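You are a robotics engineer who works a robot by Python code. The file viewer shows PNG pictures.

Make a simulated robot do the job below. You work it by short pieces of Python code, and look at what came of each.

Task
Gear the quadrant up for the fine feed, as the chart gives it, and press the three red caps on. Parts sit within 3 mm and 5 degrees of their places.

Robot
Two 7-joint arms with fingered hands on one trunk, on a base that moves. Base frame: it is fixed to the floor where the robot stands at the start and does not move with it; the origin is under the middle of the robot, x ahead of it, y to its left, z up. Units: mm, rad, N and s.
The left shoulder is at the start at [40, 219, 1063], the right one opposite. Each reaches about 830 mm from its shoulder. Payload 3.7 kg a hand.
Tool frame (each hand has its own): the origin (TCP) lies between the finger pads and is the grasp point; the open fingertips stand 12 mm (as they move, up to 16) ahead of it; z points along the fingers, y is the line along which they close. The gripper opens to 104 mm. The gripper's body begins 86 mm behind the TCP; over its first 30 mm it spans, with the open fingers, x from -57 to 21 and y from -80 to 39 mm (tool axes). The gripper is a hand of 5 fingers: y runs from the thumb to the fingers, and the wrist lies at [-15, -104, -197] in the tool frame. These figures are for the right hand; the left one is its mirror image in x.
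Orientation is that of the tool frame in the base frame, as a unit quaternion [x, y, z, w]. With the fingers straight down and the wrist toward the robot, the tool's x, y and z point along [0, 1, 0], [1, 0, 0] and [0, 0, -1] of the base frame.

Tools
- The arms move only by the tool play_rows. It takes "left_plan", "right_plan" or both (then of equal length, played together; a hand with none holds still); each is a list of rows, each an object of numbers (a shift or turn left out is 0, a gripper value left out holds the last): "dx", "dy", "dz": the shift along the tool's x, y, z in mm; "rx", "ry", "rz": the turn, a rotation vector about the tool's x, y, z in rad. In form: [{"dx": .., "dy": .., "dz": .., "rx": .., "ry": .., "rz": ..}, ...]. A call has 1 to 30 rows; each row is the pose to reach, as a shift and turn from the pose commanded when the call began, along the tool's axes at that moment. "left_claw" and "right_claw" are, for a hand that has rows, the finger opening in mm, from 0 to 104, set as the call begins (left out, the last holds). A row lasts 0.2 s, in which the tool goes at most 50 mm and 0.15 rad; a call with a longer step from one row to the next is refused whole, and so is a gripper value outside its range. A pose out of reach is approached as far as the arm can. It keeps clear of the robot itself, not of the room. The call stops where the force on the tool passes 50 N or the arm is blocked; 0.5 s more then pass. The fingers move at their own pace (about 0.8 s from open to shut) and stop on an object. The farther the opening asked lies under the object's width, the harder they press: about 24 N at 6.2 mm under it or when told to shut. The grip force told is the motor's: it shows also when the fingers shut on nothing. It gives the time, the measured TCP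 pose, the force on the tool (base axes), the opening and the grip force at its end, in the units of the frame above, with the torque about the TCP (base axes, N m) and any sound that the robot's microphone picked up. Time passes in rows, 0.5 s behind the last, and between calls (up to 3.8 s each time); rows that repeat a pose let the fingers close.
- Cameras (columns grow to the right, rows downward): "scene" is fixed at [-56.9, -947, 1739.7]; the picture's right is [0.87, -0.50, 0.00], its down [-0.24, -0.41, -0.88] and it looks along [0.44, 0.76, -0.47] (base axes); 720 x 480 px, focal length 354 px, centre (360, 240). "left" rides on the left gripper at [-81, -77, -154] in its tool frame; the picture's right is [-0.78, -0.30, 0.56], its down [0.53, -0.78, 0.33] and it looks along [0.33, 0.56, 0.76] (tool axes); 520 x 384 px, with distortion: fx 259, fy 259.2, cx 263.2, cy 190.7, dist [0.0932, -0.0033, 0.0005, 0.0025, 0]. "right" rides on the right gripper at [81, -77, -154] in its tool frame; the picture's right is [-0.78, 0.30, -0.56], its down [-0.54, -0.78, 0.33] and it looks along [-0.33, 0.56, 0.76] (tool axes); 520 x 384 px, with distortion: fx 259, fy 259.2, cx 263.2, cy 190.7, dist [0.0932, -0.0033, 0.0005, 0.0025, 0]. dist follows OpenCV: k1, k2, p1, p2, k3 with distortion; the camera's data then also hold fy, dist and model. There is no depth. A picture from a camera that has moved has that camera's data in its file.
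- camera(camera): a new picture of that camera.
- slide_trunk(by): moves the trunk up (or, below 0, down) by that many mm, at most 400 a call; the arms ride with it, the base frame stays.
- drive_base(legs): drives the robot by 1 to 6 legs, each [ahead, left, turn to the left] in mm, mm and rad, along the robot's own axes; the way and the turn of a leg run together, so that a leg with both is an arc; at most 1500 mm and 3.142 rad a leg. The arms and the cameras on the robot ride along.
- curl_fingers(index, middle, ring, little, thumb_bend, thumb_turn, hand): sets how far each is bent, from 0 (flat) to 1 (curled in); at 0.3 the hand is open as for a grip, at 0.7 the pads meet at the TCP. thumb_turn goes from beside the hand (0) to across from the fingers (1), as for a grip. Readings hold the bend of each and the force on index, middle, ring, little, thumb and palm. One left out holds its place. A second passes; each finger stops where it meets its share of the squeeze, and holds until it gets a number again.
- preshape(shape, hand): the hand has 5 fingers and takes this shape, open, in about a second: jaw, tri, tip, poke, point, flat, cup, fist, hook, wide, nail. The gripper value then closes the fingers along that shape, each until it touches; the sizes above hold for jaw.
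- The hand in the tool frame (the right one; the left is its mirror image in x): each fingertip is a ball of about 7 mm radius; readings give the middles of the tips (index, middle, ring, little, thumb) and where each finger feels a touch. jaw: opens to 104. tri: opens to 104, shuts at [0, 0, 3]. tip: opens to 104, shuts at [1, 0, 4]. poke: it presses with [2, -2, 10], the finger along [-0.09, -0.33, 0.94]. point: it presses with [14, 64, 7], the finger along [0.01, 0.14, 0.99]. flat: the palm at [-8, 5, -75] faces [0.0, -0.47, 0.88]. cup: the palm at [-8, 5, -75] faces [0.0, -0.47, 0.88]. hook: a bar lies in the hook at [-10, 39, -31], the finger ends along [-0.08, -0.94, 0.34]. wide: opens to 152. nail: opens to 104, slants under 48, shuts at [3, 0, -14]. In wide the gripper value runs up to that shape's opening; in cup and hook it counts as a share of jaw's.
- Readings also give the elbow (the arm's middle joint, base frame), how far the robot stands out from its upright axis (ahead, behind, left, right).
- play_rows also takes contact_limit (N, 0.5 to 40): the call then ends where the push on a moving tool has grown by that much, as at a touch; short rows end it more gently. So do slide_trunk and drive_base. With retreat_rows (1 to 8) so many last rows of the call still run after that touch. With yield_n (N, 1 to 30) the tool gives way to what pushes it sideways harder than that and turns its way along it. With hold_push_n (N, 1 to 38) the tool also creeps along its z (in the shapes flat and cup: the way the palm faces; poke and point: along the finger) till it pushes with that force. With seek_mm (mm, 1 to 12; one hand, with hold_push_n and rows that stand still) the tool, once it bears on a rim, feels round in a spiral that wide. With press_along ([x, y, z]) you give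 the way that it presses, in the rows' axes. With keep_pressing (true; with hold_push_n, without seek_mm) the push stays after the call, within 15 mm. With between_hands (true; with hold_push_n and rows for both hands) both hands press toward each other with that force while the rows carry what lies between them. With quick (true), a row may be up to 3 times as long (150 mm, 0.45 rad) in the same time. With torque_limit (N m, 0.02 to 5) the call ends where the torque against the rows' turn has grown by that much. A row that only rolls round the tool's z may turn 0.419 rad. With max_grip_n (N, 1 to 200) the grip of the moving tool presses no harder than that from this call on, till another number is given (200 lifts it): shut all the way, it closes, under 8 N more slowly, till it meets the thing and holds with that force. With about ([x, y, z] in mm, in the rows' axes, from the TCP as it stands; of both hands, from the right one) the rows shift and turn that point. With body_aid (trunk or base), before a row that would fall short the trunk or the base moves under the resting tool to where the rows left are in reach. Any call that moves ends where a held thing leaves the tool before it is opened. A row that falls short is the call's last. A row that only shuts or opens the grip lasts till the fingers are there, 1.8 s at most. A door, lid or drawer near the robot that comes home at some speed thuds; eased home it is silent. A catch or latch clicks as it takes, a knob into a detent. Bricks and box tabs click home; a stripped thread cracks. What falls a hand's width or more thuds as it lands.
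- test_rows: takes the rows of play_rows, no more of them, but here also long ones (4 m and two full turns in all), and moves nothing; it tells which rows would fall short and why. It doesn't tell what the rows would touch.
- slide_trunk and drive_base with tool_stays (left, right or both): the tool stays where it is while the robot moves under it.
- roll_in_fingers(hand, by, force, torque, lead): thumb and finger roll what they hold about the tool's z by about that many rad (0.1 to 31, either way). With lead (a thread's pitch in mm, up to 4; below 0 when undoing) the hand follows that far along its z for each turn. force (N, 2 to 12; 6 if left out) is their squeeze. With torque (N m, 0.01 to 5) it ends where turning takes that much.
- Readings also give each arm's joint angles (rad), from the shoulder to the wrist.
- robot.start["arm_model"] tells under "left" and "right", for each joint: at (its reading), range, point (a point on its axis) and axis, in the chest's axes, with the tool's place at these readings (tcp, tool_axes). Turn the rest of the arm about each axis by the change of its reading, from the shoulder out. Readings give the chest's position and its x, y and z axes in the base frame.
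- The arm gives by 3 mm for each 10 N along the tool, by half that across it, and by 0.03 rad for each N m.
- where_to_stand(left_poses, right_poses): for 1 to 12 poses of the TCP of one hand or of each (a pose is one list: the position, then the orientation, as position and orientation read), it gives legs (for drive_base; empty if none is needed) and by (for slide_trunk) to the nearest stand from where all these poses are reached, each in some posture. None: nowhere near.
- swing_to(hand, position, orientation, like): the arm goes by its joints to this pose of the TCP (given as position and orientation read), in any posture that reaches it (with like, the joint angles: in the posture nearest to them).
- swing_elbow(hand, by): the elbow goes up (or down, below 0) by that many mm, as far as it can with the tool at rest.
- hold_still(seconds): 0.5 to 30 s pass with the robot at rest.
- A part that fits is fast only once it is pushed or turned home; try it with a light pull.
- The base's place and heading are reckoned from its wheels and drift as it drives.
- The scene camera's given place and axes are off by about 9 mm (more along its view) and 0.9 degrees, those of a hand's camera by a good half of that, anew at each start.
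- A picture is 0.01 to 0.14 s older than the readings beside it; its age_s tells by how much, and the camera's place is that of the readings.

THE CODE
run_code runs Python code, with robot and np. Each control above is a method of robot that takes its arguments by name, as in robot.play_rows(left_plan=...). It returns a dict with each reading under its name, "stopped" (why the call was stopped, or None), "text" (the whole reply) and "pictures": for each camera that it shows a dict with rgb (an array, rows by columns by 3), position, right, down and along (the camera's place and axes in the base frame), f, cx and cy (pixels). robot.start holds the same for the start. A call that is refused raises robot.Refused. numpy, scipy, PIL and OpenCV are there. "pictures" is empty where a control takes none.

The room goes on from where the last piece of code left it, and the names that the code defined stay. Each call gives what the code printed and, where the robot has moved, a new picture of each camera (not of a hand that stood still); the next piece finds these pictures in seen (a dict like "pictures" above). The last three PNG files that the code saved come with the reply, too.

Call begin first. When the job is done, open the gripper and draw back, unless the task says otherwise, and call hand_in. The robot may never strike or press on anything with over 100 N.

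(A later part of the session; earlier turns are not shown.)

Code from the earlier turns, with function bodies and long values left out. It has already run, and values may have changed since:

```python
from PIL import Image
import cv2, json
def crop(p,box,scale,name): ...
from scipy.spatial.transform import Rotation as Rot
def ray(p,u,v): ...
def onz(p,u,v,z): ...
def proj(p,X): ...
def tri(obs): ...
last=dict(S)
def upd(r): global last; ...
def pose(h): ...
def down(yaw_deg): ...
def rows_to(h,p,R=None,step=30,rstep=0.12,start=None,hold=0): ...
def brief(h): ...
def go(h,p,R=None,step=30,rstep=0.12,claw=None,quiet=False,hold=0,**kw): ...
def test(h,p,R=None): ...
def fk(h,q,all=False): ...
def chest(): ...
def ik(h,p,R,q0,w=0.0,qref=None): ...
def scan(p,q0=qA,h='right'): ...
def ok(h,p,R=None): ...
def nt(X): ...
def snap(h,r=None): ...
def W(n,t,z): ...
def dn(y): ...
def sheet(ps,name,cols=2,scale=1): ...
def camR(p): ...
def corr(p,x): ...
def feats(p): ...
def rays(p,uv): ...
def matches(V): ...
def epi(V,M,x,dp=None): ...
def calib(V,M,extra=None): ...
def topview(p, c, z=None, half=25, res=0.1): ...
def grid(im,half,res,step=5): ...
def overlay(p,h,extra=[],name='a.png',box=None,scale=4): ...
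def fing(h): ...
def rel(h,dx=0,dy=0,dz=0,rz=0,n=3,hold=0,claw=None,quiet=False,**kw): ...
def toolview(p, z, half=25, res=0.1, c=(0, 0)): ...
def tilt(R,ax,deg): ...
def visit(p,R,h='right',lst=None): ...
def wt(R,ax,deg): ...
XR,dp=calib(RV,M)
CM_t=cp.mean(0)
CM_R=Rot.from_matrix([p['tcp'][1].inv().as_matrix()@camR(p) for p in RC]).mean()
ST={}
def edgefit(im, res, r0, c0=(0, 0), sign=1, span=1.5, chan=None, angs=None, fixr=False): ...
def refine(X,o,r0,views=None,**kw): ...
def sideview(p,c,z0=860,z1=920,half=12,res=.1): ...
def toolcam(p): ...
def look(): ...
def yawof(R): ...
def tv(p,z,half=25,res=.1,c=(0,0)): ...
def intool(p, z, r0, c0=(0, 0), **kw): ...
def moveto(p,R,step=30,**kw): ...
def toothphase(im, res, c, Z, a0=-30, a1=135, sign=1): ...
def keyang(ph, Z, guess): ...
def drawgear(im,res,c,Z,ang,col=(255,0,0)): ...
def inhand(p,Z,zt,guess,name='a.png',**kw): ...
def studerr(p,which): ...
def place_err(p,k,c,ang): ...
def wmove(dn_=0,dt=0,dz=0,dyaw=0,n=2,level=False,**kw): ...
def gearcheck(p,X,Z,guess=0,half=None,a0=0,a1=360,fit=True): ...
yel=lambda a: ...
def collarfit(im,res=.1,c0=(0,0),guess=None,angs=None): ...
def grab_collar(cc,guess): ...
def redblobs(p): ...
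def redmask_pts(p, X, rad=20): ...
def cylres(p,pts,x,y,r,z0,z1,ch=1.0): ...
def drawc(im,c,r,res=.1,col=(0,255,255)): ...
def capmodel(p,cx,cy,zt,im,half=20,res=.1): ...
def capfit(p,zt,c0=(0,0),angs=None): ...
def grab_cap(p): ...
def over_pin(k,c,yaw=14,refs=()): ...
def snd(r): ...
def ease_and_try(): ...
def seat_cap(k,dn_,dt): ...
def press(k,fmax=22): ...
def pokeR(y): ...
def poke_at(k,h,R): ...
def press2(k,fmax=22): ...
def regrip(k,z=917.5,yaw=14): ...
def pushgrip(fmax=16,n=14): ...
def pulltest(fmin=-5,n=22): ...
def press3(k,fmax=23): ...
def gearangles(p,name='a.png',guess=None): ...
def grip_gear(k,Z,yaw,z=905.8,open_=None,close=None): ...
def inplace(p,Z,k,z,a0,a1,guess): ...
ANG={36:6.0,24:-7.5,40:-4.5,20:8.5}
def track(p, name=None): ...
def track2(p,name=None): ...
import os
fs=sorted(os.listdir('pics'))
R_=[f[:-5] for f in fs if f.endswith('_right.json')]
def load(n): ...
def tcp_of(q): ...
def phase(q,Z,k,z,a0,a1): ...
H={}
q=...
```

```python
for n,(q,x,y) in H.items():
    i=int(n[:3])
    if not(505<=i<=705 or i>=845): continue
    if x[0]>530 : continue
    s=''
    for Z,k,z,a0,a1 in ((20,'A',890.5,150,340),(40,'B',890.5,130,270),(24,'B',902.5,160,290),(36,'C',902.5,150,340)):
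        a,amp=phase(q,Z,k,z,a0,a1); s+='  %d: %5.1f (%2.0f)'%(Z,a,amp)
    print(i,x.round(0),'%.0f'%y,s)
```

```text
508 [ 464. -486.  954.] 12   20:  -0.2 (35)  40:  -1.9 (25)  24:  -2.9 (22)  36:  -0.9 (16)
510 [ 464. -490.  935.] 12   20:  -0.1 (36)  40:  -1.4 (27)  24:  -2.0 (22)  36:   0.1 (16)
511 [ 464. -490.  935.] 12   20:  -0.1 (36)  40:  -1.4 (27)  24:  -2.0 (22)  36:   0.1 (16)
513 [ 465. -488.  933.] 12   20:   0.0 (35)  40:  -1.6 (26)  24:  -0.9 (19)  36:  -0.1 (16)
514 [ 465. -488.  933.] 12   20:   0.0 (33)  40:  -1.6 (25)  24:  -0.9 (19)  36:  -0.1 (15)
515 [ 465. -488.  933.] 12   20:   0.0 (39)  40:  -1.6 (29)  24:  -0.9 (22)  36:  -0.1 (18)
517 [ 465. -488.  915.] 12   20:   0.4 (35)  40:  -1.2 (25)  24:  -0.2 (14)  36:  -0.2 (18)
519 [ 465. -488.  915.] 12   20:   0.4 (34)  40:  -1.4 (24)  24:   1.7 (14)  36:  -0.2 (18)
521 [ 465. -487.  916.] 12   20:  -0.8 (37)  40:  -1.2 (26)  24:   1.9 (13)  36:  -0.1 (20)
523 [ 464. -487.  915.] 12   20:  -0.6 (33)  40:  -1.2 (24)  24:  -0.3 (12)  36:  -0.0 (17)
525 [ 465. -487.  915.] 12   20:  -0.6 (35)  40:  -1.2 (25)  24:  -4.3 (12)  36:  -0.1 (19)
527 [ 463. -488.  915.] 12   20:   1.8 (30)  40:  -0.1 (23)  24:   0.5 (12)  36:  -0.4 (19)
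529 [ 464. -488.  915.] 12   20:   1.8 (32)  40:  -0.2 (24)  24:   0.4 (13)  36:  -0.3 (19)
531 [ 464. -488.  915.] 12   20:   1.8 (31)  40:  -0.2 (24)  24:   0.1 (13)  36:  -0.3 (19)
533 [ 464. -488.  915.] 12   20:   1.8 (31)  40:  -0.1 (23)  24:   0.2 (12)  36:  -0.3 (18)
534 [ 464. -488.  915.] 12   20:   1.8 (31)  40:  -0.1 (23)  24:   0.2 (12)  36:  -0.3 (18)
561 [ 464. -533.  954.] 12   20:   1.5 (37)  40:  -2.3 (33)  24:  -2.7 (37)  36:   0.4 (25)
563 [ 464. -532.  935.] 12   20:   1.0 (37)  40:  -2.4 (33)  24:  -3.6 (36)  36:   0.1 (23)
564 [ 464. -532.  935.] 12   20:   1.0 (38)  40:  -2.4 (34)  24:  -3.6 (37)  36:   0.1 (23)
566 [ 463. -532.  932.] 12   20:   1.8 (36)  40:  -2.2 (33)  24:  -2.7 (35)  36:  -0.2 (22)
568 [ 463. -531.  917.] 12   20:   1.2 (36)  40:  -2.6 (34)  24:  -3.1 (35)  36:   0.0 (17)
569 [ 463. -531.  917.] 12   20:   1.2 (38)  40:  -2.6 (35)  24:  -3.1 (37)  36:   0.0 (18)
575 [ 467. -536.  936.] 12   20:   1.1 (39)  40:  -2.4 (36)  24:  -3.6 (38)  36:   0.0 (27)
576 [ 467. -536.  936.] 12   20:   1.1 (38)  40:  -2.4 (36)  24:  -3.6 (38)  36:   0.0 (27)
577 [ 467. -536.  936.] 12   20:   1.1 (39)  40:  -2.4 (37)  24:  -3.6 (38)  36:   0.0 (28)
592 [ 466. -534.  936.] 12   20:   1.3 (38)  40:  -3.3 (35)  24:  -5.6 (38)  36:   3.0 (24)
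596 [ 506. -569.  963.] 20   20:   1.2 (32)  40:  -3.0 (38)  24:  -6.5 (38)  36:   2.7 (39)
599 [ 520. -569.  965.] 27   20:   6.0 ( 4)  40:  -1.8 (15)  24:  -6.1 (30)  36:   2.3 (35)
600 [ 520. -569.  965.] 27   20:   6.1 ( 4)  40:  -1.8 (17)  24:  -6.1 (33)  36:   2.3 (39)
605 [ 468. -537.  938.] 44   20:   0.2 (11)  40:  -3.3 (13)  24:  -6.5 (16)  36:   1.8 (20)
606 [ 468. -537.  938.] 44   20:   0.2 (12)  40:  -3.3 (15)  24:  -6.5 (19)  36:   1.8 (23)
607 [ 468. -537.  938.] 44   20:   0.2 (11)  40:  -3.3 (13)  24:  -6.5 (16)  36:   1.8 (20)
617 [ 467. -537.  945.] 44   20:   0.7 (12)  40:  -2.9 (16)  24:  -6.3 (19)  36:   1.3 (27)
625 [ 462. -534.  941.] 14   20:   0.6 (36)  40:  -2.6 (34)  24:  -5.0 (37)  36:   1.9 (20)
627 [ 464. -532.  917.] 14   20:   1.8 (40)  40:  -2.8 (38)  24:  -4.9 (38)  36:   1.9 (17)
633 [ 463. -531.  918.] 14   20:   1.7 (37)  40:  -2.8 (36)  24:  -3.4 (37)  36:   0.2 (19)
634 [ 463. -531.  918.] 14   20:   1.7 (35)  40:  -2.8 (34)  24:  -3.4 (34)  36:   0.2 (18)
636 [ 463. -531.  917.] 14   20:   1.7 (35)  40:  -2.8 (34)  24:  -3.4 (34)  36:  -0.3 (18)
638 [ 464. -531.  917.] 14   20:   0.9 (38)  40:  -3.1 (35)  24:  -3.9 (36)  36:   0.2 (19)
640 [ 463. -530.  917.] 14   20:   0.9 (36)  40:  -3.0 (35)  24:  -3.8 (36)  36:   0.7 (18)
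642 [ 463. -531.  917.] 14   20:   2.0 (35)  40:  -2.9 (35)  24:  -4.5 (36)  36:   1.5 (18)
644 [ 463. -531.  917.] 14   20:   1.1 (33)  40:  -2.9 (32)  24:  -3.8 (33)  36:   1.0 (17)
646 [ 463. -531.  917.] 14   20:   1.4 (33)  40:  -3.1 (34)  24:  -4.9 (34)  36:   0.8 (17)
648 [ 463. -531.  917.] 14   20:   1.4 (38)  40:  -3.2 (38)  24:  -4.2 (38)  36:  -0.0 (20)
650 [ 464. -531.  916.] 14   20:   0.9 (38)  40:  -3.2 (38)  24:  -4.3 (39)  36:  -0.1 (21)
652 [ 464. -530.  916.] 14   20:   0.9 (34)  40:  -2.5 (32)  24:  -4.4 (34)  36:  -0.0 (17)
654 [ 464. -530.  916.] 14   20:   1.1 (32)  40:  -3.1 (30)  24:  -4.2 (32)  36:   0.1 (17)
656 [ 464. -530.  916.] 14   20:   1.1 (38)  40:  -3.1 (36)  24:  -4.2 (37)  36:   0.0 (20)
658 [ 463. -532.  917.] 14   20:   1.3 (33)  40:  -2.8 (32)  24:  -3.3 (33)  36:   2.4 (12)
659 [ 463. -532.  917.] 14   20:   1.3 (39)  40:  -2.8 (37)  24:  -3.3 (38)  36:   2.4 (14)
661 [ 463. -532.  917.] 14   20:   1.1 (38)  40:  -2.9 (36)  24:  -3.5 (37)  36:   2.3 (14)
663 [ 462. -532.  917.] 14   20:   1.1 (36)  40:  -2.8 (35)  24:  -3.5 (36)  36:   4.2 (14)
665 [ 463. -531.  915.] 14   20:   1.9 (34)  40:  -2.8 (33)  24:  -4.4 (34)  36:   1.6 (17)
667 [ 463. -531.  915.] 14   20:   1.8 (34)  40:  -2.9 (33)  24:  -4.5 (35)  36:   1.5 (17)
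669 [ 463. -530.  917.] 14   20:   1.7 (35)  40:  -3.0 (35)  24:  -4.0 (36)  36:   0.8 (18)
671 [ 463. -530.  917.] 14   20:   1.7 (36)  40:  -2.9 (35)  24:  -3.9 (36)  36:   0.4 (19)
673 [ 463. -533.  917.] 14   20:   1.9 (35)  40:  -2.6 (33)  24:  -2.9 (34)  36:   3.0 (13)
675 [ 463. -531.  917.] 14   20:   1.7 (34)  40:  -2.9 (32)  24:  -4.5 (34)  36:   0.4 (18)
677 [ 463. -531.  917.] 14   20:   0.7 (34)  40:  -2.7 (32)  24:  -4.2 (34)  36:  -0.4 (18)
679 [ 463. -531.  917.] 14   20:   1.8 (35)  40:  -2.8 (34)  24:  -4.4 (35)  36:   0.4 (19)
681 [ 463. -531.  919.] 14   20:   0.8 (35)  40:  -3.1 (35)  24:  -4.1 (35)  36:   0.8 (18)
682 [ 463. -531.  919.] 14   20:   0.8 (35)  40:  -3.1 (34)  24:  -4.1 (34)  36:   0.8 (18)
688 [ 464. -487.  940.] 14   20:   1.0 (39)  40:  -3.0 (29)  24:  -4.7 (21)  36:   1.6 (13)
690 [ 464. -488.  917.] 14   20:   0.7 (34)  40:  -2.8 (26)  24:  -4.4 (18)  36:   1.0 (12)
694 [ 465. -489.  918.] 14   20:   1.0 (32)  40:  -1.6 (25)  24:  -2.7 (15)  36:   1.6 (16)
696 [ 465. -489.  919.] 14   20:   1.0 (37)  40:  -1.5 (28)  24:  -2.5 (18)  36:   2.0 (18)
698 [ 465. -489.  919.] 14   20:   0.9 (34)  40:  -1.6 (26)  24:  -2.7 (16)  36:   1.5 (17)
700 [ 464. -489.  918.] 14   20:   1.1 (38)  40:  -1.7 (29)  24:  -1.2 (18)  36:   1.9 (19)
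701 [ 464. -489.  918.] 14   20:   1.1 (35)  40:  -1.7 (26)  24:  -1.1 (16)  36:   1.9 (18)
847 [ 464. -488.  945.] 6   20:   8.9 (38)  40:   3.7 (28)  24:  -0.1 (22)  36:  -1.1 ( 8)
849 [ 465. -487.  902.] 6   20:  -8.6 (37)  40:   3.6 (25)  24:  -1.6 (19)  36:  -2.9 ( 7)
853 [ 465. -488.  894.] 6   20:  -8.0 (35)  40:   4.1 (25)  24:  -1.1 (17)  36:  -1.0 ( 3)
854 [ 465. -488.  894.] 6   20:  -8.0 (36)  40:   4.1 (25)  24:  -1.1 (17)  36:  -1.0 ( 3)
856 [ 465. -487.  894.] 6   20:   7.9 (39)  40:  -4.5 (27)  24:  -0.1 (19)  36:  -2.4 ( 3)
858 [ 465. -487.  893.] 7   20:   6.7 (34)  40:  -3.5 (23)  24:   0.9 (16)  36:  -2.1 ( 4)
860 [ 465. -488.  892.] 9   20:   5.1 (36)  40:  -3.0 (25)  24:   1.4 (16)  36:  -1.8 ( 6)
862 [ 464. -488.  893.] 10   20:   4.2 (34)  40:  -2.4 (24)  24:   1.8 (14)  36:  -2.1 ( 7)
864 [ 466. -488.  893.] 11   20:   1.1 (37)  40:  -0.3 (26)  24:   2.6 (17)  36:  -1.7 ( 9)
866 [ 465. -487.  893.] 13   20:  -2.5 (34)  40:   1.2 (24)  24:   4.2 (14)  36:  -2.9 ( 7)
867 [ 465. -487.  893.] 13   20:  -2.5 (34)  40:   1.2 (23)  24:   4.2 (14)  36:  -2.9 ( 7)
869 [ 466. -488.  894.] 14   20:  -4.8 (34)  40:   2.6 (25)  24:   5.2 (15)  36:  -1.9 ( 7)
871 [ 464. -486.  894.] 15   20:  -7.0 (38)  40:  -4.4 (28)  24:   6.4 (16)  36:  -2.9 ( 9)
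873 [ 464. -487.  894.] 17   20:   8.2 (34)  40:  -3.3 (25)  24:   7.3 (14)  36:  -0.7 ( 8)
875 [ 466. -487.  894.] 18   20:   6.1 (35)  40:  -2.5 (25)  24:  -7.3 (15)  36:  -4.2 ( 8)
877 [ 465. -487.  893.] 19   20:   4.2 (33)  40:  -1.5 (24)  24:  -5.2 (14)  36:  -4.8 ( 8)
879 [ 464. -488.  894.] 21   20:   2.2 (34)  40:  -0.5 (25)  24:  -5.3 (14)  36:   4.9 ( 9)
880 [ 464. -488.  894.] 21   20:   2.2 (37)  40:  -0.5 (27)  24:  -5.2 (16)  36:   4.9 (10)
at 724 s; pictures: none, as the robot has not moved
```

```python
for n,(q,x,y) in H.items():
    i=int(n[:3])
    if not(700<=i<=846): continue
    if x[0]>530 : continue
    s=''
    for Z,k,z,a0,a1 in ((20,'A',890.5,150,300),(40,'B',890.5,130,300),(24,'B',902.5,160,290),(36,'C',902.5,190,360)):
        a,amp=phase(q,Z,k,z,a0,a1); s+='  %d: %5.1f (%2.0f)'%(Z,a,amp)
    print(i,x.round(0),'%.0f'%y,s)
```

```text
700 [ 464. -489.  918.] 14   20:   1.1 (40)  40:  -1.7 (27)  24:  -1.2 (18)  36:   1.9 (22)
701 [ 464. -489.  918.] 14   20:   1.1 (36)  40:  -1.7 (24)  24:  -1.1 (16)  36:   1.9 (20)
706 [ 464. -488.  957.] 14   20:   1.5 (37)  40:  -2.1 (28)  24:  -2.9 (23)  36:   1.9 (20)
707 [ 464. -488.  957.] 14   20:   1.5 (36)  40:  -1.6 (27)  24:  -2.9 (23)  36:   1.9 (20)
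712 [ 464. -490.  943.] 14   20:   1.4 (34)  40:  -1.9 (24)  24:  -2.4 (21)  36:   2.1 (19)
716 [ 465. -488.  931.] 14   20:   1.1 (37)  40:  -1.6 (26)  24:  -2.0 (19)  36:   1.7 (22)
718 [ 466. -489.  929.] 14   20:   1.5 (37)  40:  -2.1 (26)  24:  -3.7 (19)  36:   2.0 (22)
720 [ 465. -488.  930.] 14   20:   1.4 (36)  40:  -2.0 (25)  24:  -2.7 (17)  36:   2.0 (21)
722 [ 466. -488.  929.] 14   20:   0.6 (34)  40:  -2.3 (24)  24:  -1.6 (16)  36:   1.8 (20)
724 [ 466. -488.  929.] 14   20:   0.6 (37)  40:  -2.4 (26)  24:  -1.7 (18)  36:   1.8 (22)
726 [ 465. -487.  929.] 14   20:  -1.1 (38)  40:  -0.3 (26)  24:  -1.9 (19)  36:   2.0 (24)
728 [ 465. -488.  929.] 14   20:  -1.1 (34)  40:  -0.6 (24)  24:  -0.7 (18)  36:   1.9 (22)
730 [ 465. -488.  929.] 14   20:  -0.9 (35)  40:  -0.5 (25)  24:  -2.0 (19)  36:   2.0 (23)
732 [ 465. -487.  929.] 14   20:  -0.1 (36)  40:  -0.6 (26)  24:  -0.7 (19)  36:   1.7 (23)
734 [ 465. -487.  929.] 14   20:  -0.2 (36)  40:  -0.7 (26)  24:  -0.9 (19)  36:   1.7 (23)
736 [ 466. -487.  929.] 14   20:  -0.3 (37)  40:  -0.8 (26)  24:  -1.0 (19)  36:   1.7 (24)
738 [ 465. -488.  932.] 14   20:   0.0 (38)  40:  -0.6 (28)  24:  -2.2 (20)  36:   2.0 (23)
743 [ 464. -534.  944.] 14   20:   0.0 (37)  40:  -0.6 (37)  24:  -2.5 (38)  36:   2.0 (24)
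747 [ 463. -534.  931.] 14   20:   0.1 (34)  40:  -0.6 (35)  24:  -2.3 (35)  36:   1.6 (21)
749 [ 464. -534.  929.] 14   20:   0.6 (39)  40:  -0.7 (38)  24:  -2.4 (41)  36:   1.5 (24)
751 [ 464. -533.  929.] 14   20:   0.3 (35)  40:  -0.8 (34)  24:  -2.6 (36)  36:   1.5 (21)
753 [ 465. -534.  930.] 14   20:  -0.1 (36)  40:  -0.5 (35)  24:  -2.7 (35)  36:   1.6 (21)
755 [ 463. -533.  930.] 14   20:  -0.2 (36)  40:  -0.7 (37)  24:  -2.6 (37)  36:   1.8 (22)
757 [ 464. -535.  929.] 14   20:   0.1 (35)  40:  -0.4 (34)  24:  -1.9 (35)  36:   1.7 (21)
759 [ 464. -535.  930.] 14   20:  -0.7 (36)  40:  -0.5 (36)  24:  -2.0 (36)  36:   1.7 (22)
761 [ 464. -534.  929.] 14   20:  -0.1 (36)  40:  -1.0 (35)  24:  -2.9 (36)  36:   2.2 (21)
763 [ 463. -534.  930.] 14   20:  -0.2 (34)  40:  -0.6 (34)  24:  -4.0 (35)  36:   3.2 (22)
765 [ 465. -533.  930.] 14   20:   0.3 (36)  40:  -0.6 (36)  24:  -4.7 (35)  36:   2.8 (23)
771 [ 464. -443.  944.] 14   20:   0.1 (16)  40:  -2.0 (12)  24:   5.0 (11)  36:  -3.2 (29)
775 [ 465. -442.  931.] 14   20:   0.4 (14)  40:  -1.5 (12)  24:   4.7 (12)  36:  -3.4 (30)
777 [ 466. -443.  931.] 14   20:  -0.7 (15)  40:  -2.9 (12)  24:   4.8 (12)  36:  -3.4 (31)
779 [ 465. -443.  931.] 14   20:  -0.2 (15)  40:  -2.8 (12)  24:   5.1 (12)  36:  -3.6 (29)
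781 [ 464. -442.  931.] 14   20:  -0.4 (15)  40:  -2.4 (13)  24:   5.7 (12)  36:  -3.7 (30)
783 [ 464. -442.  931.] 14   20:  -0.5 (15)  40:  -2.5 (13)  24:   5.6 (12)  36:  -3.7 (31)
785 [ 464. -443.  931.] 14   20:   0.5 (14)  40:  -1.8 (12)  24:   6.9 (11)  36:  -3.7 (29)
787 [ 466. -442.  930.] 14   20:  -0.6 (15)  40:  -1.4 (12)  24:   4.5 (11)  36:  -3.6 (29)
789 [ 465. -442.  930.] 14   20:  -0.1 (14)  40:  -2.6 (12)  24:   4.2 (11)  36:  -3.5 (28)
791 [ 465. -442.  930.] 14   20:   2.0 (16)  40:  -2.6 (13)  24:   4.2 (12)  36:  -3.7 (31)
793 [ 465. -442.  930.] 14   20:   2.2 (15)  40:  -2.6 (12)  24:   4.0 (12)  36:  -3.2 (30)
795 [ 466. -444.  931.] 14   20:   2.0 (15)  40:  -1.4 (12)  24:  -7.3 (11)  36:  -2.4 (27)
797 [ 464. -443.  948.] 14   20:  -4.6 (15)  40:  -3.1 (10)  24:   4.9 (10)  36:  -3.6 (28)
801 [ 509. -561.  975.] 20   20:  -6.2 (29)  40:   4.2 (41)  24:   1.6 (38)  36:  -3.4 (43)
811 [ 521. -550.  985.] 25   20:   7.6 (28)  40:   4.3 (41)  24:   1.7 (34)  36:  -3.9 (38)
814 [ 489. -566.  949.] 20   20:   8.5 (28)  40:   4.4 (39)  24:   2.7 (40)  36:  -3.8 (43)
815 [ 489. -566.  949.] 20   20:   8.4 (27)  40:   4.4 (38)  24:   2.7 (38)  36:  -3.8 (42)
819 [ 466. -533.  945.] 15   20:  -8.0 (35)  40:   4.2 (37)  24:   4.5 (36)  36:  -3.3 (24)
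821 [ 464. -531.  914.] 15   20:  -8.8 (34)  40:   3.8 (36)  24:   2.6 (35)  36:  -3.8 (23)
825 [ 465. -532.  905.] 15   20:   8.6 (30)  40:   3.7 (33)  24:   3.3 (31)  36:  -4.0 (18)
826 [ 465. -532.  905.] 15   20:   8.6 (36)  40:   3.7 (39)  24:   3.3 (37)  36:  -4.0 (21)
828 [ 465. -532.  905.] 13   20:  -8.8 (39)  40:   3.9 (40)  24:   4.7 (39)  36:   4.5 (23)
830 [ 466. -533.  905.] 11   20:  -8.5 (36)  40:   4.4 (37)  24:  -7.0 (35)  36:   2.1 (20)
832 [ 463. -534.  906.] 8   20:  -7.3 (36)  40:   4.4 (37)  24:  -4.1 (34)  36:   0.4 (21)
833 [ 463. -534.  906.] 8   20:  -7.3 (38)  40:   4.4 (39)  24:  -4.1 (36)  36:   0.4 (22)
835 [ 466. -533.  905.] 7   20:  -8.8 (38)  40:   3.8 (36)  24:  -3.2 (35)  36:  -0.8 (20)
837 [ 464. -533.  905.] 8   20:   8.5 (38)  40:   4.4 (38)  24:  -1.6 (37)  36:  -1.9 (20)
843 [ 520. -551.  967.] 25   20:  -8.7 (27)  40:   3.9 (42)  24:  -1.2 (37)  36:  -1.9 (39)
844 [ 520. -551.  967.] 25   20:  -8.7 (28)  40:   3.9 (43)  24:  -1.2 (38)  36:  -1.9 (40)
at 724 s; pictures: none, as the robot has not moved
```

```python
ANG[24]=9.8
def t24(p):
    a,amp=phase(p,24,'B',902.5,160,290); ANG[24]=a+15*np.round((ANG[24]-a)/15); return round(ANG[24],1)
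for i in range(12):
    st=-1.4 if ANG[20]<-4 else -0.7
    r=wmove(0,0,0,st,n=3,hold=2,quiet=True,torque_limit=0.12)
    p=look(); print('yaw %.1f'%yawof(p['tcp'][1]),track2(p,'a.png')[0],t24(p),r['right_wrist_torque'],r.get('right_mean force'),r['stopped'],snd(r))
    if ANG[20]>-1.8 or ANG[40]<-2: break
```

```text
yaw 19.8 {40: 8.4, 20: -15.3} 10.2 [0.01, -0.01, 0.02] [-0.6, 2.72, -0.45] None []
yaw 18.2 {40: 7.0, 20: -16.0} 9.3 [0.0, 0.03, 0.0] [-0.9, 2.94, 0.06] None []
yaw 16.7 {40: 5.5, 20: -15.5} 6.7 [0.02, 0.0, 0.0] [0.51, 2.4, 0.97] None []
yaw 15.5 {40: 3.8, 20: -13.2} 4.0 [-0.02, 0.0, 0.01] [0.21, 2.16, -0.15] None []
yaw 14.0 {40: 2.5, 20: -10.5} 3.9 [-0.02, 0.01, 0.01] [0.02, 3.0, 0.31] None []
yaw 12.6 {40: 0.9, 20: -7.7} 3.5 [0.04, 0.01, 0.03] [-0.56, 3.23, -0.23] None []
yaw 11.4 {40: 0.4, 20: -6.2} 1.0 [0.01, 0.0, 0.02] [-0.82, 2.84, 1.24] None []
yaw 9.6 {40: -1.8, 20: -3.1} 0.9 [0.02, 0.01, -0.01] [0.19, 4.28, 0.25] None []
yaw 9.1 {40: -2.4, 20: -1.9} 0.2 [0.0, 0.0, 0.04] [-0.3, 3.0, 0.96] None []
at 734 s; pictures: scene, right, a.png
```

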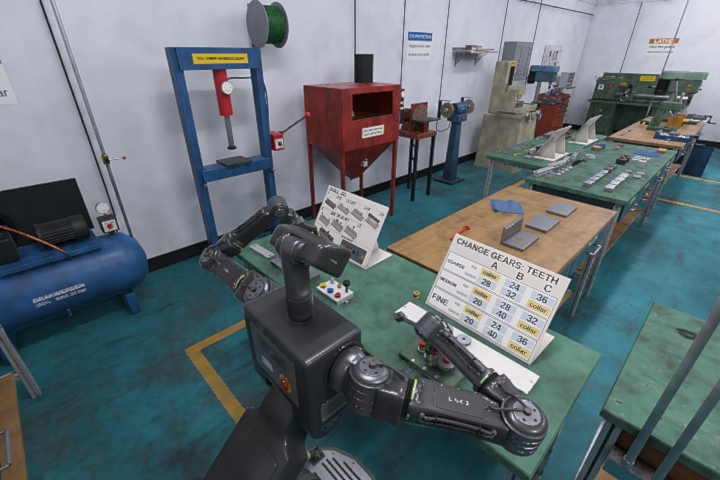

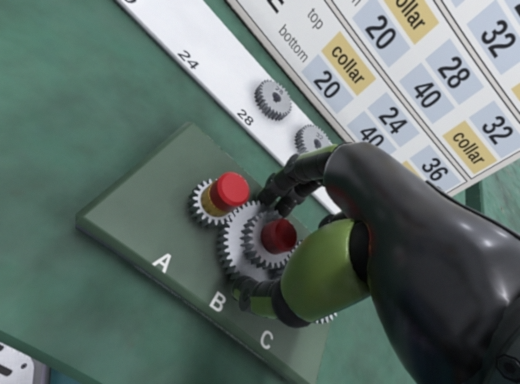

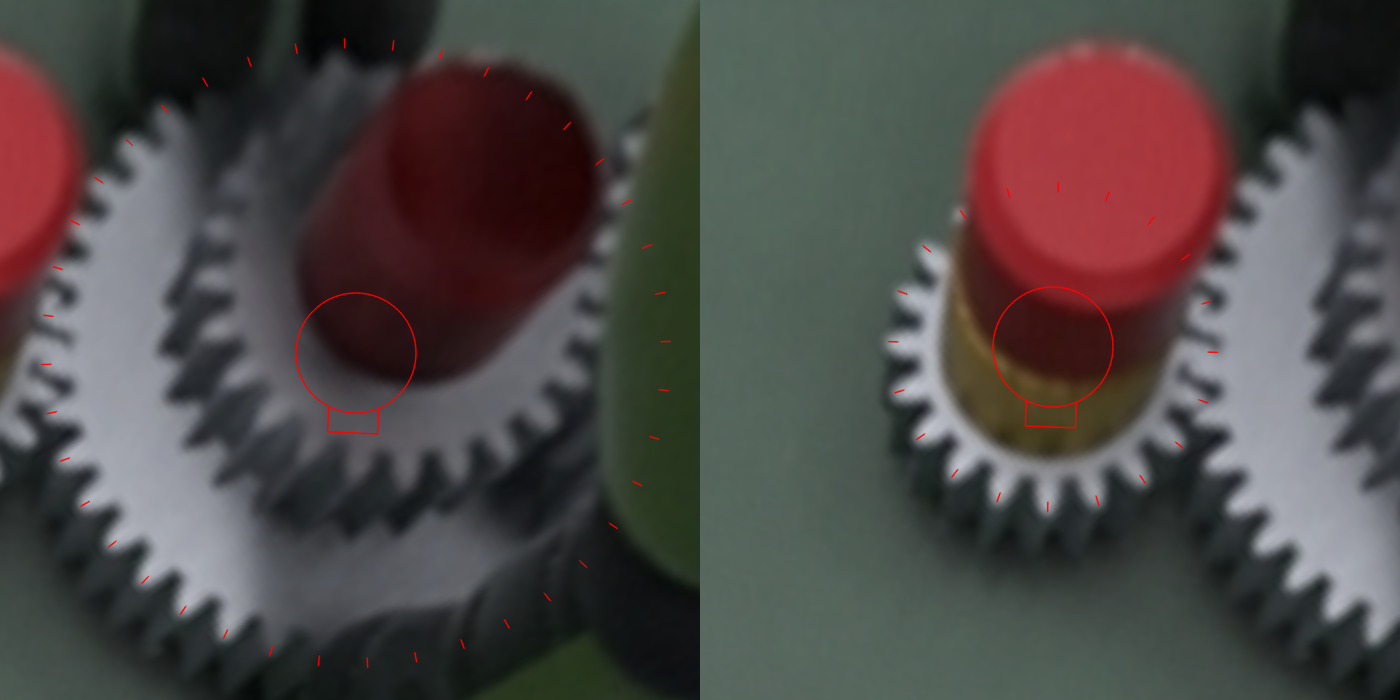

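```python
for st in (-0.6,1.1,1.1):
    r=wmove(0,0,0,st,n=3,hold=2,quiet=True,torque_limit=0.12)
    p=look(); print('yaw %.1f'%yawof(p['tcp'][1]),track2(p)[0],t24(p),r['right_wrist_torque'],r.get('right_mean force'),r['stopped'],snd(r))
wmove(0,0.5,0,0,n=1,quiet=True)
rel('right',n=3,claw=62,quiet=True); rel('right',n=3,claw=76,quiet=True)
wmove(0,0,55,n=6,quiet=True)
moveto(W(520,-550,965),dn(25),quiet=True)
ANG[36]=-2
p=look(); print(track(p,'a.png'))
```

```text
yaw 8.7 {40: -2.6, 20: -0.9} 0.1 [0.01, 0.01, 0.03] [0.38, 3.57, -0.12] None []
yaw 9.6 {40: -2.5, 20: -1.0} 0.5 [0.03, 0.01, -0.02] [1.4, 3.45, -0.13] None []
yaw 10.5 {40: -0.7, 20: -0.7} 1.7 [0.01, -0.02, -0.03] [0.14, 3.69, 0.12] None []
{36: -2.3, 24: 0.4, 40: -0.3, 20: -1.3}
at 744 s; pictures: scene, right, a.png
```

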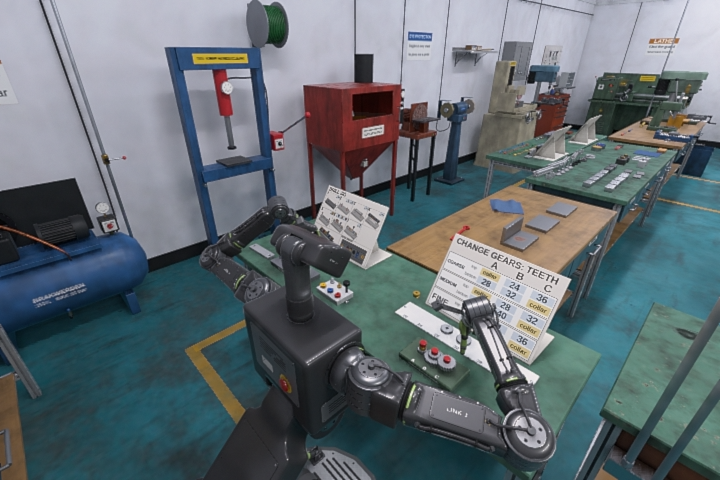

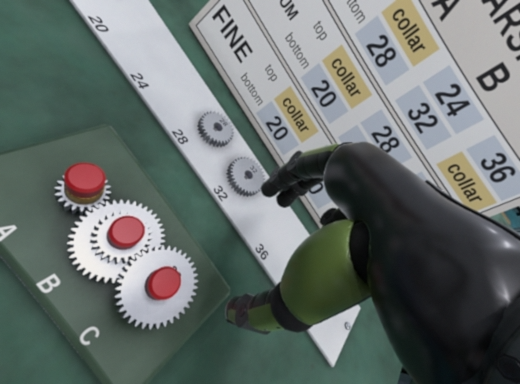

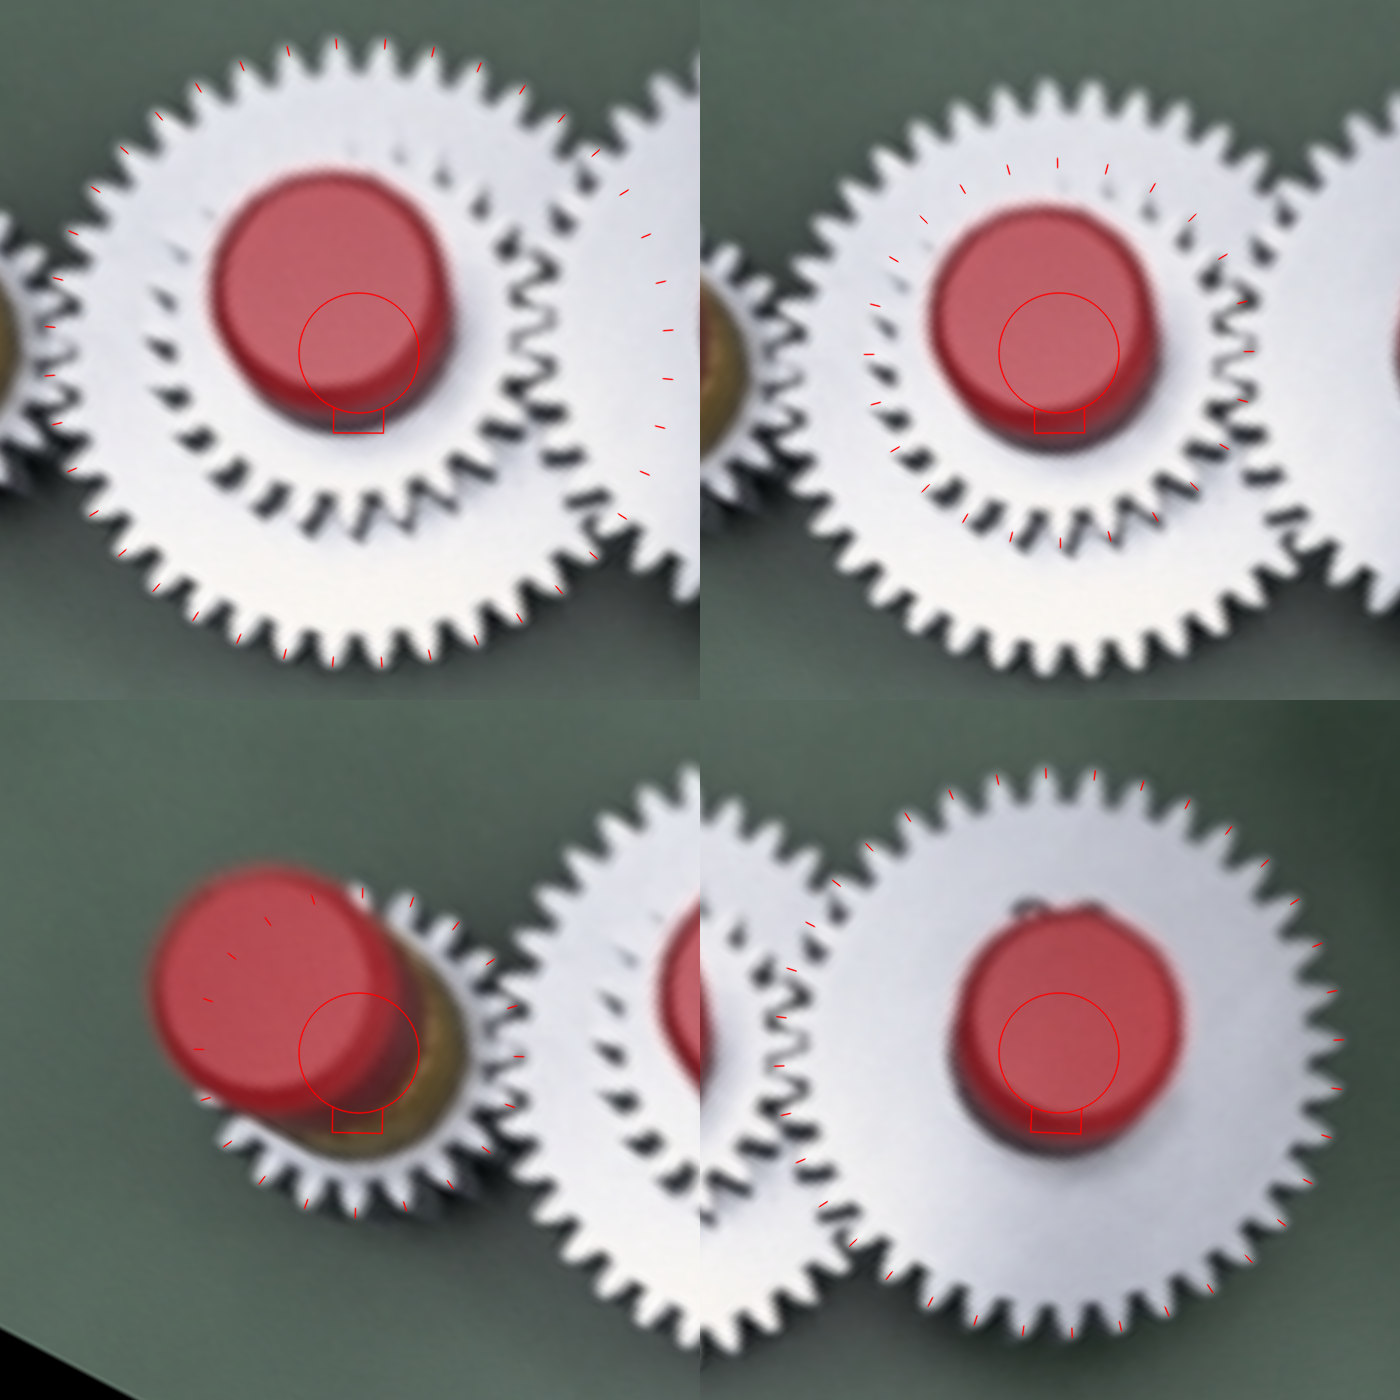

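```python
rel('right',n=4,claw=34,quiet=True)
def grip_cap(k,yaw,z=917.6):
    R=dn(yaw); c=np.array([-0.4,1.3]); tgt=ST[k]-R.apply([*c,0]); tgt[2]=945
    moveto(tgt,R,step=15,quiet=True)
    p=look(); d=place_err(p,k,c,-yaw)
    wmove(d[0]-0.4,d[1],z+6-p['tcp'][0][2],0,n=8,level=True,quiet=True,contact_limit=3); assert not last['stopped']
    p=look(); d=place_err(p,k,c,-yaw)
    wmove(d[0]-0.4,d[1],z-p['tcp'][0][2],0,n=5,contact_limit=2.5,quiet=True)
    rel('right',n=4,claw=22,quiet=True); rel('right',n=4,claw=15)
SPEC={20:('A',890.5,150,290),40:('B',890.5,200,300),24:('B',902.5,160,290),36:('C',902.5,190,360)}
def tall(p,Zs=(20,40,24,36)):
    s=''
    for Z in Zs:
        a,amp=phase(p,Z,*SPEC[Z]); P_=360/Z; ANG[Z]=a+P_*np.round((ANG[Z]-a)/P_); s+='  %d: %5.1f (%2.0f)'%(Z,ANG[Z],amp)
    return s
def twist(st,n,Zs,lim=0.1,until=None):
    for i in range(n):
        r=wmove(0,0,0,st,n=3,hold=2,quiet=True,torque_limit=lim)
        p=look(); print('yaw %5.1f'%yawof(p['tcp'][1]),tall(p,Zs),r['right_wrist_torque'][2],r.get('right_mean force'),r['stopped'],snd(r))
        if r['stopped'] or (until and until()): break
    return p
grip_cap('A',14)
p=look(); print('yaw %5.1f'%yawof(p['tcp'][1]),tall(p,(20,40,36)))
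p=twist(2,8,(20,40,36),until=lambda:ANG[20]>5)
sheet([drawgear(topview(p,[*ST[SPEC[Z][0]][:2],SPEC[Z][1]],half=35),.1,(0,0),Z,ANG[Z]) for Z in (20,40)],'a.png')
```

```text
z 945.6  need dn -0.31 dt -1.47  key now 0.00  tilt [-0.01 -0.2 ]
z 924.2  need dn 0.65 dt 0.17  key now 0.05  tilt [-0.04 -0.25]
right pos [ 560.  -314.   915.5] yaw 28.7 z [-0.    -0.004 -1.   ] F [1.0, -0.6, -0.4] T [0.04, 0.0, 0.02] gap 19.0 grip 13.8 stopped: None
 tips [[8.1, 15.2, 3.4], [-9.1, 13.5, 3.1]] [1.0, -14.0, 2.0] ff [5.5, 7.5, 0.0, 0.0, 11.5, 0.1] touch [[6.1, 11.6, 3.1], [-5.8, 11.2, 3.6], None, None, [-0.1, -9.4, 2.2]]
yaw  14.0   20:   0.2 (16)  40:  -0.0 (19)  36:  -2.3 (24)
yaw  15.9   20:   1.3 (17)  40:   0.2 (18)  36:  -2.5 (26) 0.01 [0.23, -0.42, -0.05] None []
yaw  17.9   20:   4.1 (17)  40:   1.2 (18)  36:  -2.2 (25) -0.01 [0.97, -1.12, 1.5] None []
yaw  19.8   20:   1.0 (19)  40:  -1.4 (19)  36:  -2.1 (31) -0.02 [0.66, -0.79, 0.23] None []
yaw  21.7   20:   3.0 (19)  40:  -1.2 (18)  36:  -1.9 (31) -0.02 [0.2, -0.99, 0.01] None []
yaw  24.1   20:   0.7 (20)  40:  -0.9 (18)  36:  -1.6 (28) 0.03 [0.96, -0.59, 1.1] None []
yaw  25.8   20:   2.7 (21)  40:  -1.2 (17)  36:  -2.6 (22) -0.02 [1.3, -0.61, 1.06] None []
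yaw  27.8   20:   0.6 (21)  40:  -1.7 (17)  36:  -2.4 (19) -0.01 [2.45, -0.86, 1.22] None []
yaw  29.9   20:   2.2 (21)  40:  -1.5 (16)  36:   0.4 (16) -0.01 [1.3, -0.74, 0.86] None []
at 765 s; pictures: scene, right, a.png
```

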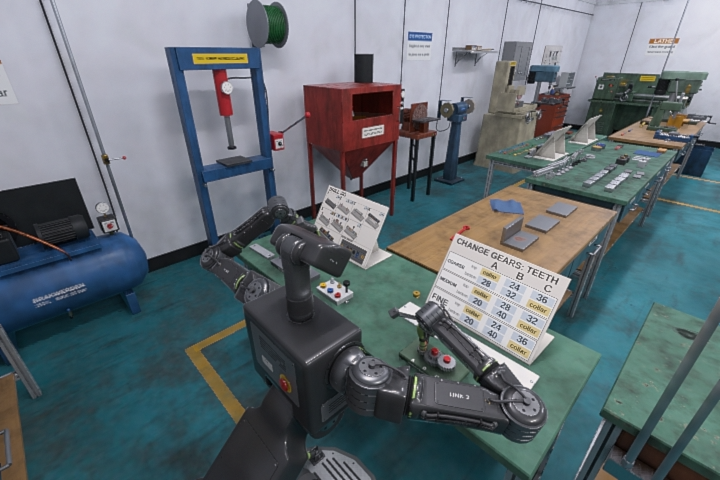

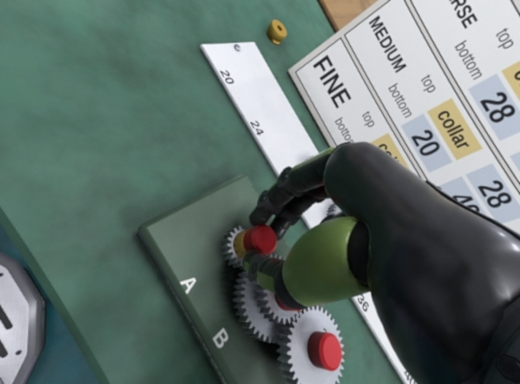

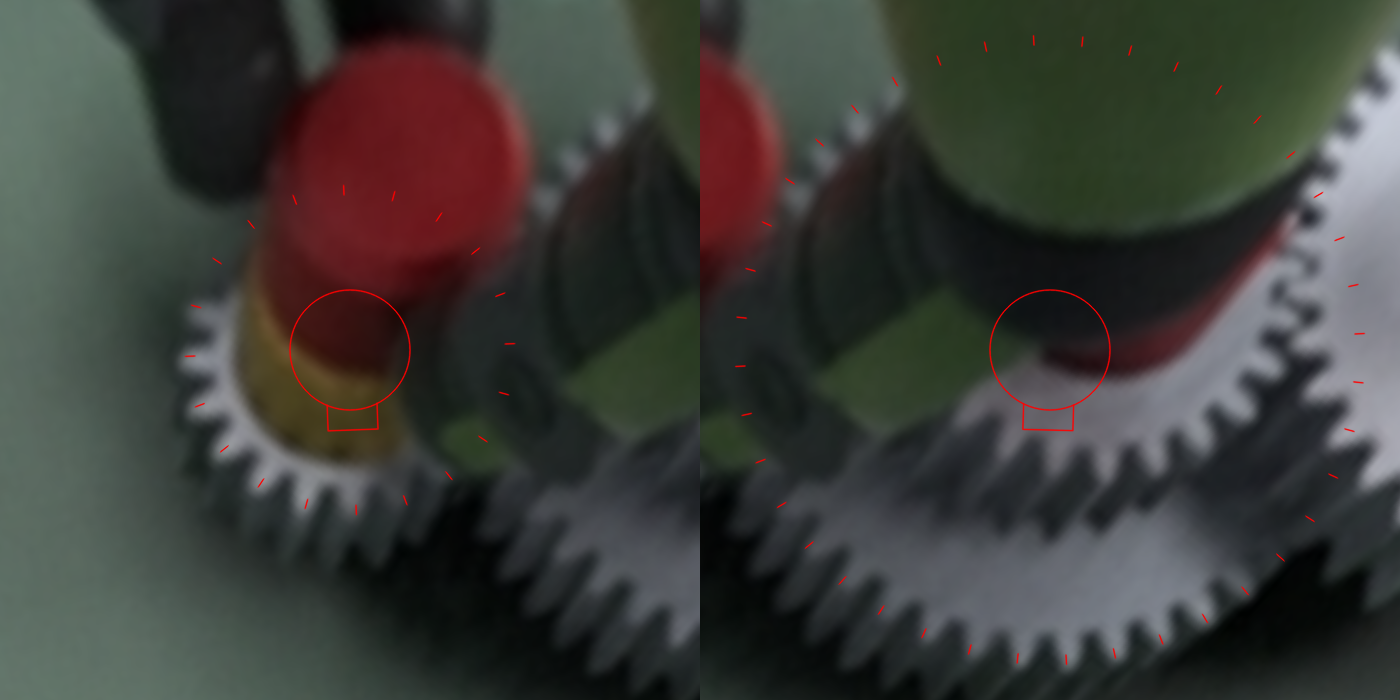

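```python
p=twist(2,6,(20,40),until=lambda:ANG[20]>6)
sheet([drawgear(topview(p,[*ST[SPEC[Z][0]][:2],SPEC[Z][1]],half=35),.1,(0,0),Z,ANG[Z]) for Z in (20,40)],'a.png')
```

```text
yaw  32.2   20:   1.0 (19)  40:  -1.1 (13) 0.02 [1.07, -1.1, 0.14] None []
yaw  34.1   20:   2.2 (22)  40:  -0.5 (13) -0.02 [2.06, -0.85, -0.04] None []
yaw  36.1   20:   4.1 (19)  40:  -2.7 (13) -0.03 [2.31, -1.63, -0.17] None []
yaw  38.0   20:   6.3 (20)  40:  -2.8 (13) -0.02 [2.49, -1.38, 0.02] None []
at 771 s; pictures: scene, right, a.png
```

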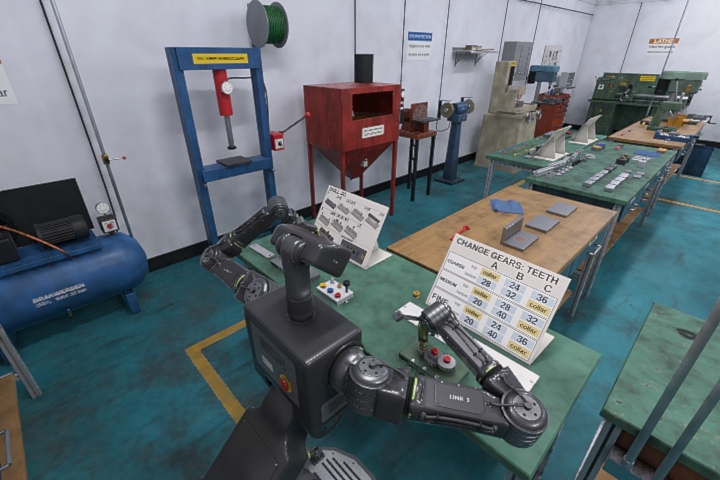

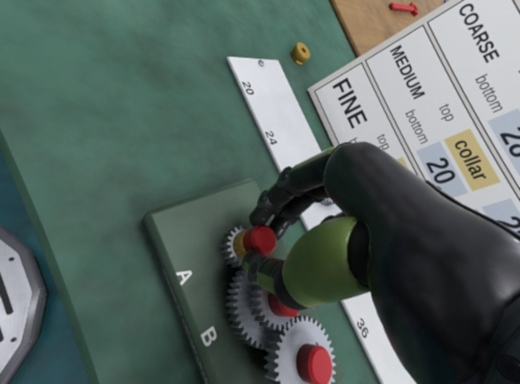

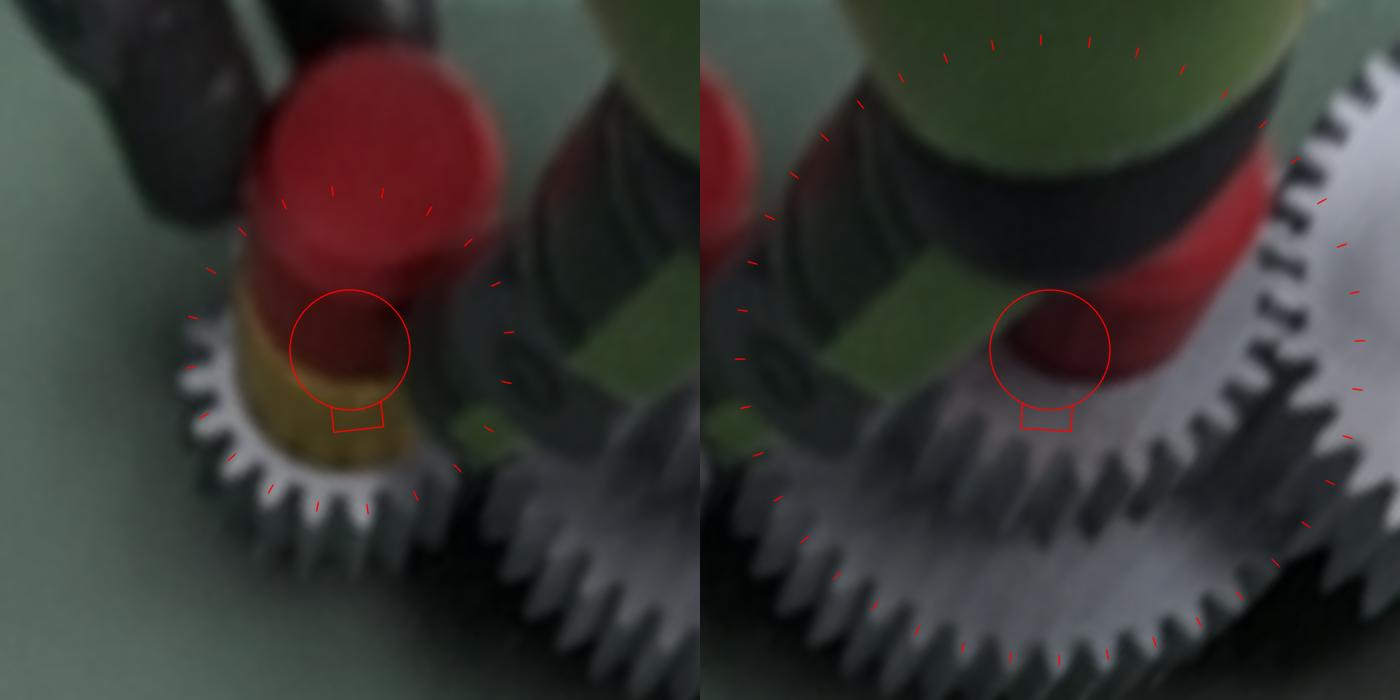

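```python
print(ANG)
p=look()
print(p['tcp'] if 'tcp' in p else p.keys())
from PIL import Image
Image.fromarray(p['rgb'].astype(np.uint8)).resize((1040,768)).save('now.png')
```

```text
{36: np.float64(0.443257831650385), 24: np.float64(0.4349913001823893), 40: np.float64(-2.820072338806824), 20: np.float64(6.293395781961692)}
(array([ 561.52516895, -312.78817305,  917.05712368]), Rotation.from_matrix(array([[-7.94423022e-01,  6.07358358e-01,  2.80845563e-03],
                            [ 6.07358908e-01,  7.94427211e-01, -7.50527075e-04],
                            [-2.68695247e-03,  1.10950456e-03, -9.99995775e-01]])))
at 771 s; pictures: now.png
```

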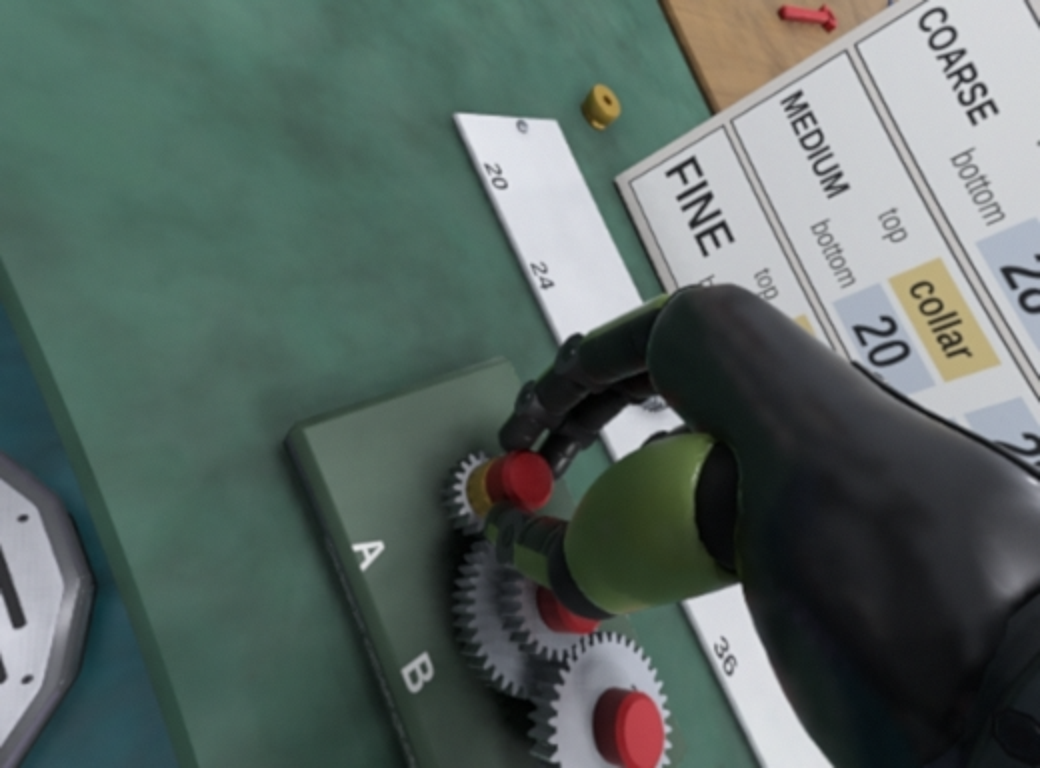

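```python
p=twist(-2,6,(20,40))
```

```text
yaw  36.0   20:   7.0 (19)  40:  -2.7 (13) -0.01 [2.69, -1.37, 1.66] None []
yaw  34.2   20:   4.1 (19)  40:  -2.8 (13) 0.0 [2.87, -1.01, 0.42] None []
yaw  32.2   20:  -0.1 (21)  40:  -3.2 (14) 0.02 [1.47, -0.18, 0.29] None []
yaw  30.0   20:  -0.1 (20)  40:  -2.9 (15) 0.03 [1.59, -1.43, 0.3] None []
yaw  28.1   20:   0.3 (21)  40:  -3.4 (16) 0.03 [1.66, -0.19, 0.59] None []
yaw  26.1   20:  -0.1 (20)  40:  -2.9 (17) 0.0 [1.69, -0.04, -0.03] None []
at 779 s; pictures: scene, right
```

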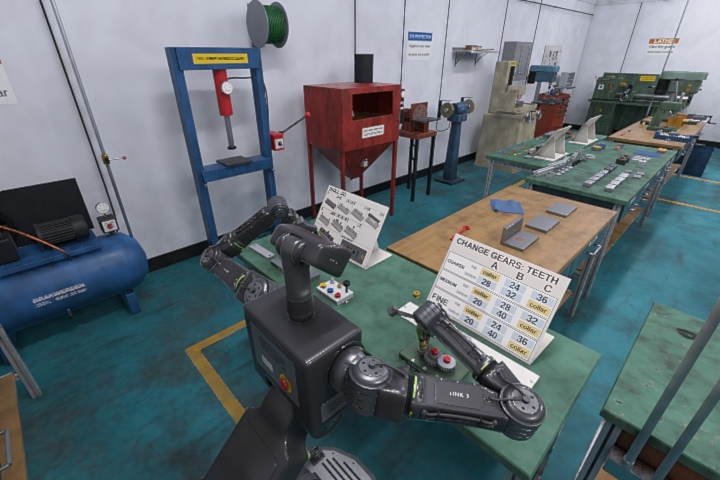

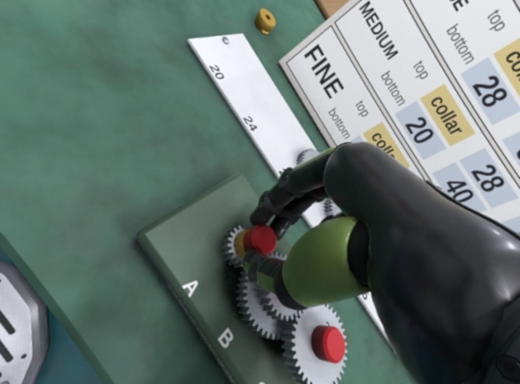

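```python
p=twist(-2,10,(20,40),until=lambda: ANG[20]<-2.5)
```

```text
yaw  24.3   20:  -1.5 (19)  40:  -3.2 (17) -0.02 [1.12, 0.05, 0.17] None []
yaw  21.9   20:   0.2 (19)  40:  -3.0 (18) 0.01 [0.98, -0.07, 1.1] None []
yaw  20.1   20:   0.1 (19)  40:  -2.9 (19) 0.04 [1.23, -0.45, 0.74] None []
yaw  18.0   20:  -2.2 (18)  40:  -2.8 (20) 0.01 [1.22, 0.19, 1.17] None []
yaw  15.8   20:  -1.2 (17)  40:  -1.6 (20) -0.01 [0.78, -1.32, 0.54] None []
yaw  14.1   20:  -2.0 (17)  40:  -1.7 (21) 0.03 [1.01, -0.61, -0.09] None []
yaw  12.2   20:  -5.7 (16)  40:  -1.1 (22) 0.02 [0.94, -0.54, 0.85] None []
at 788 s; pictures: scene, right
```

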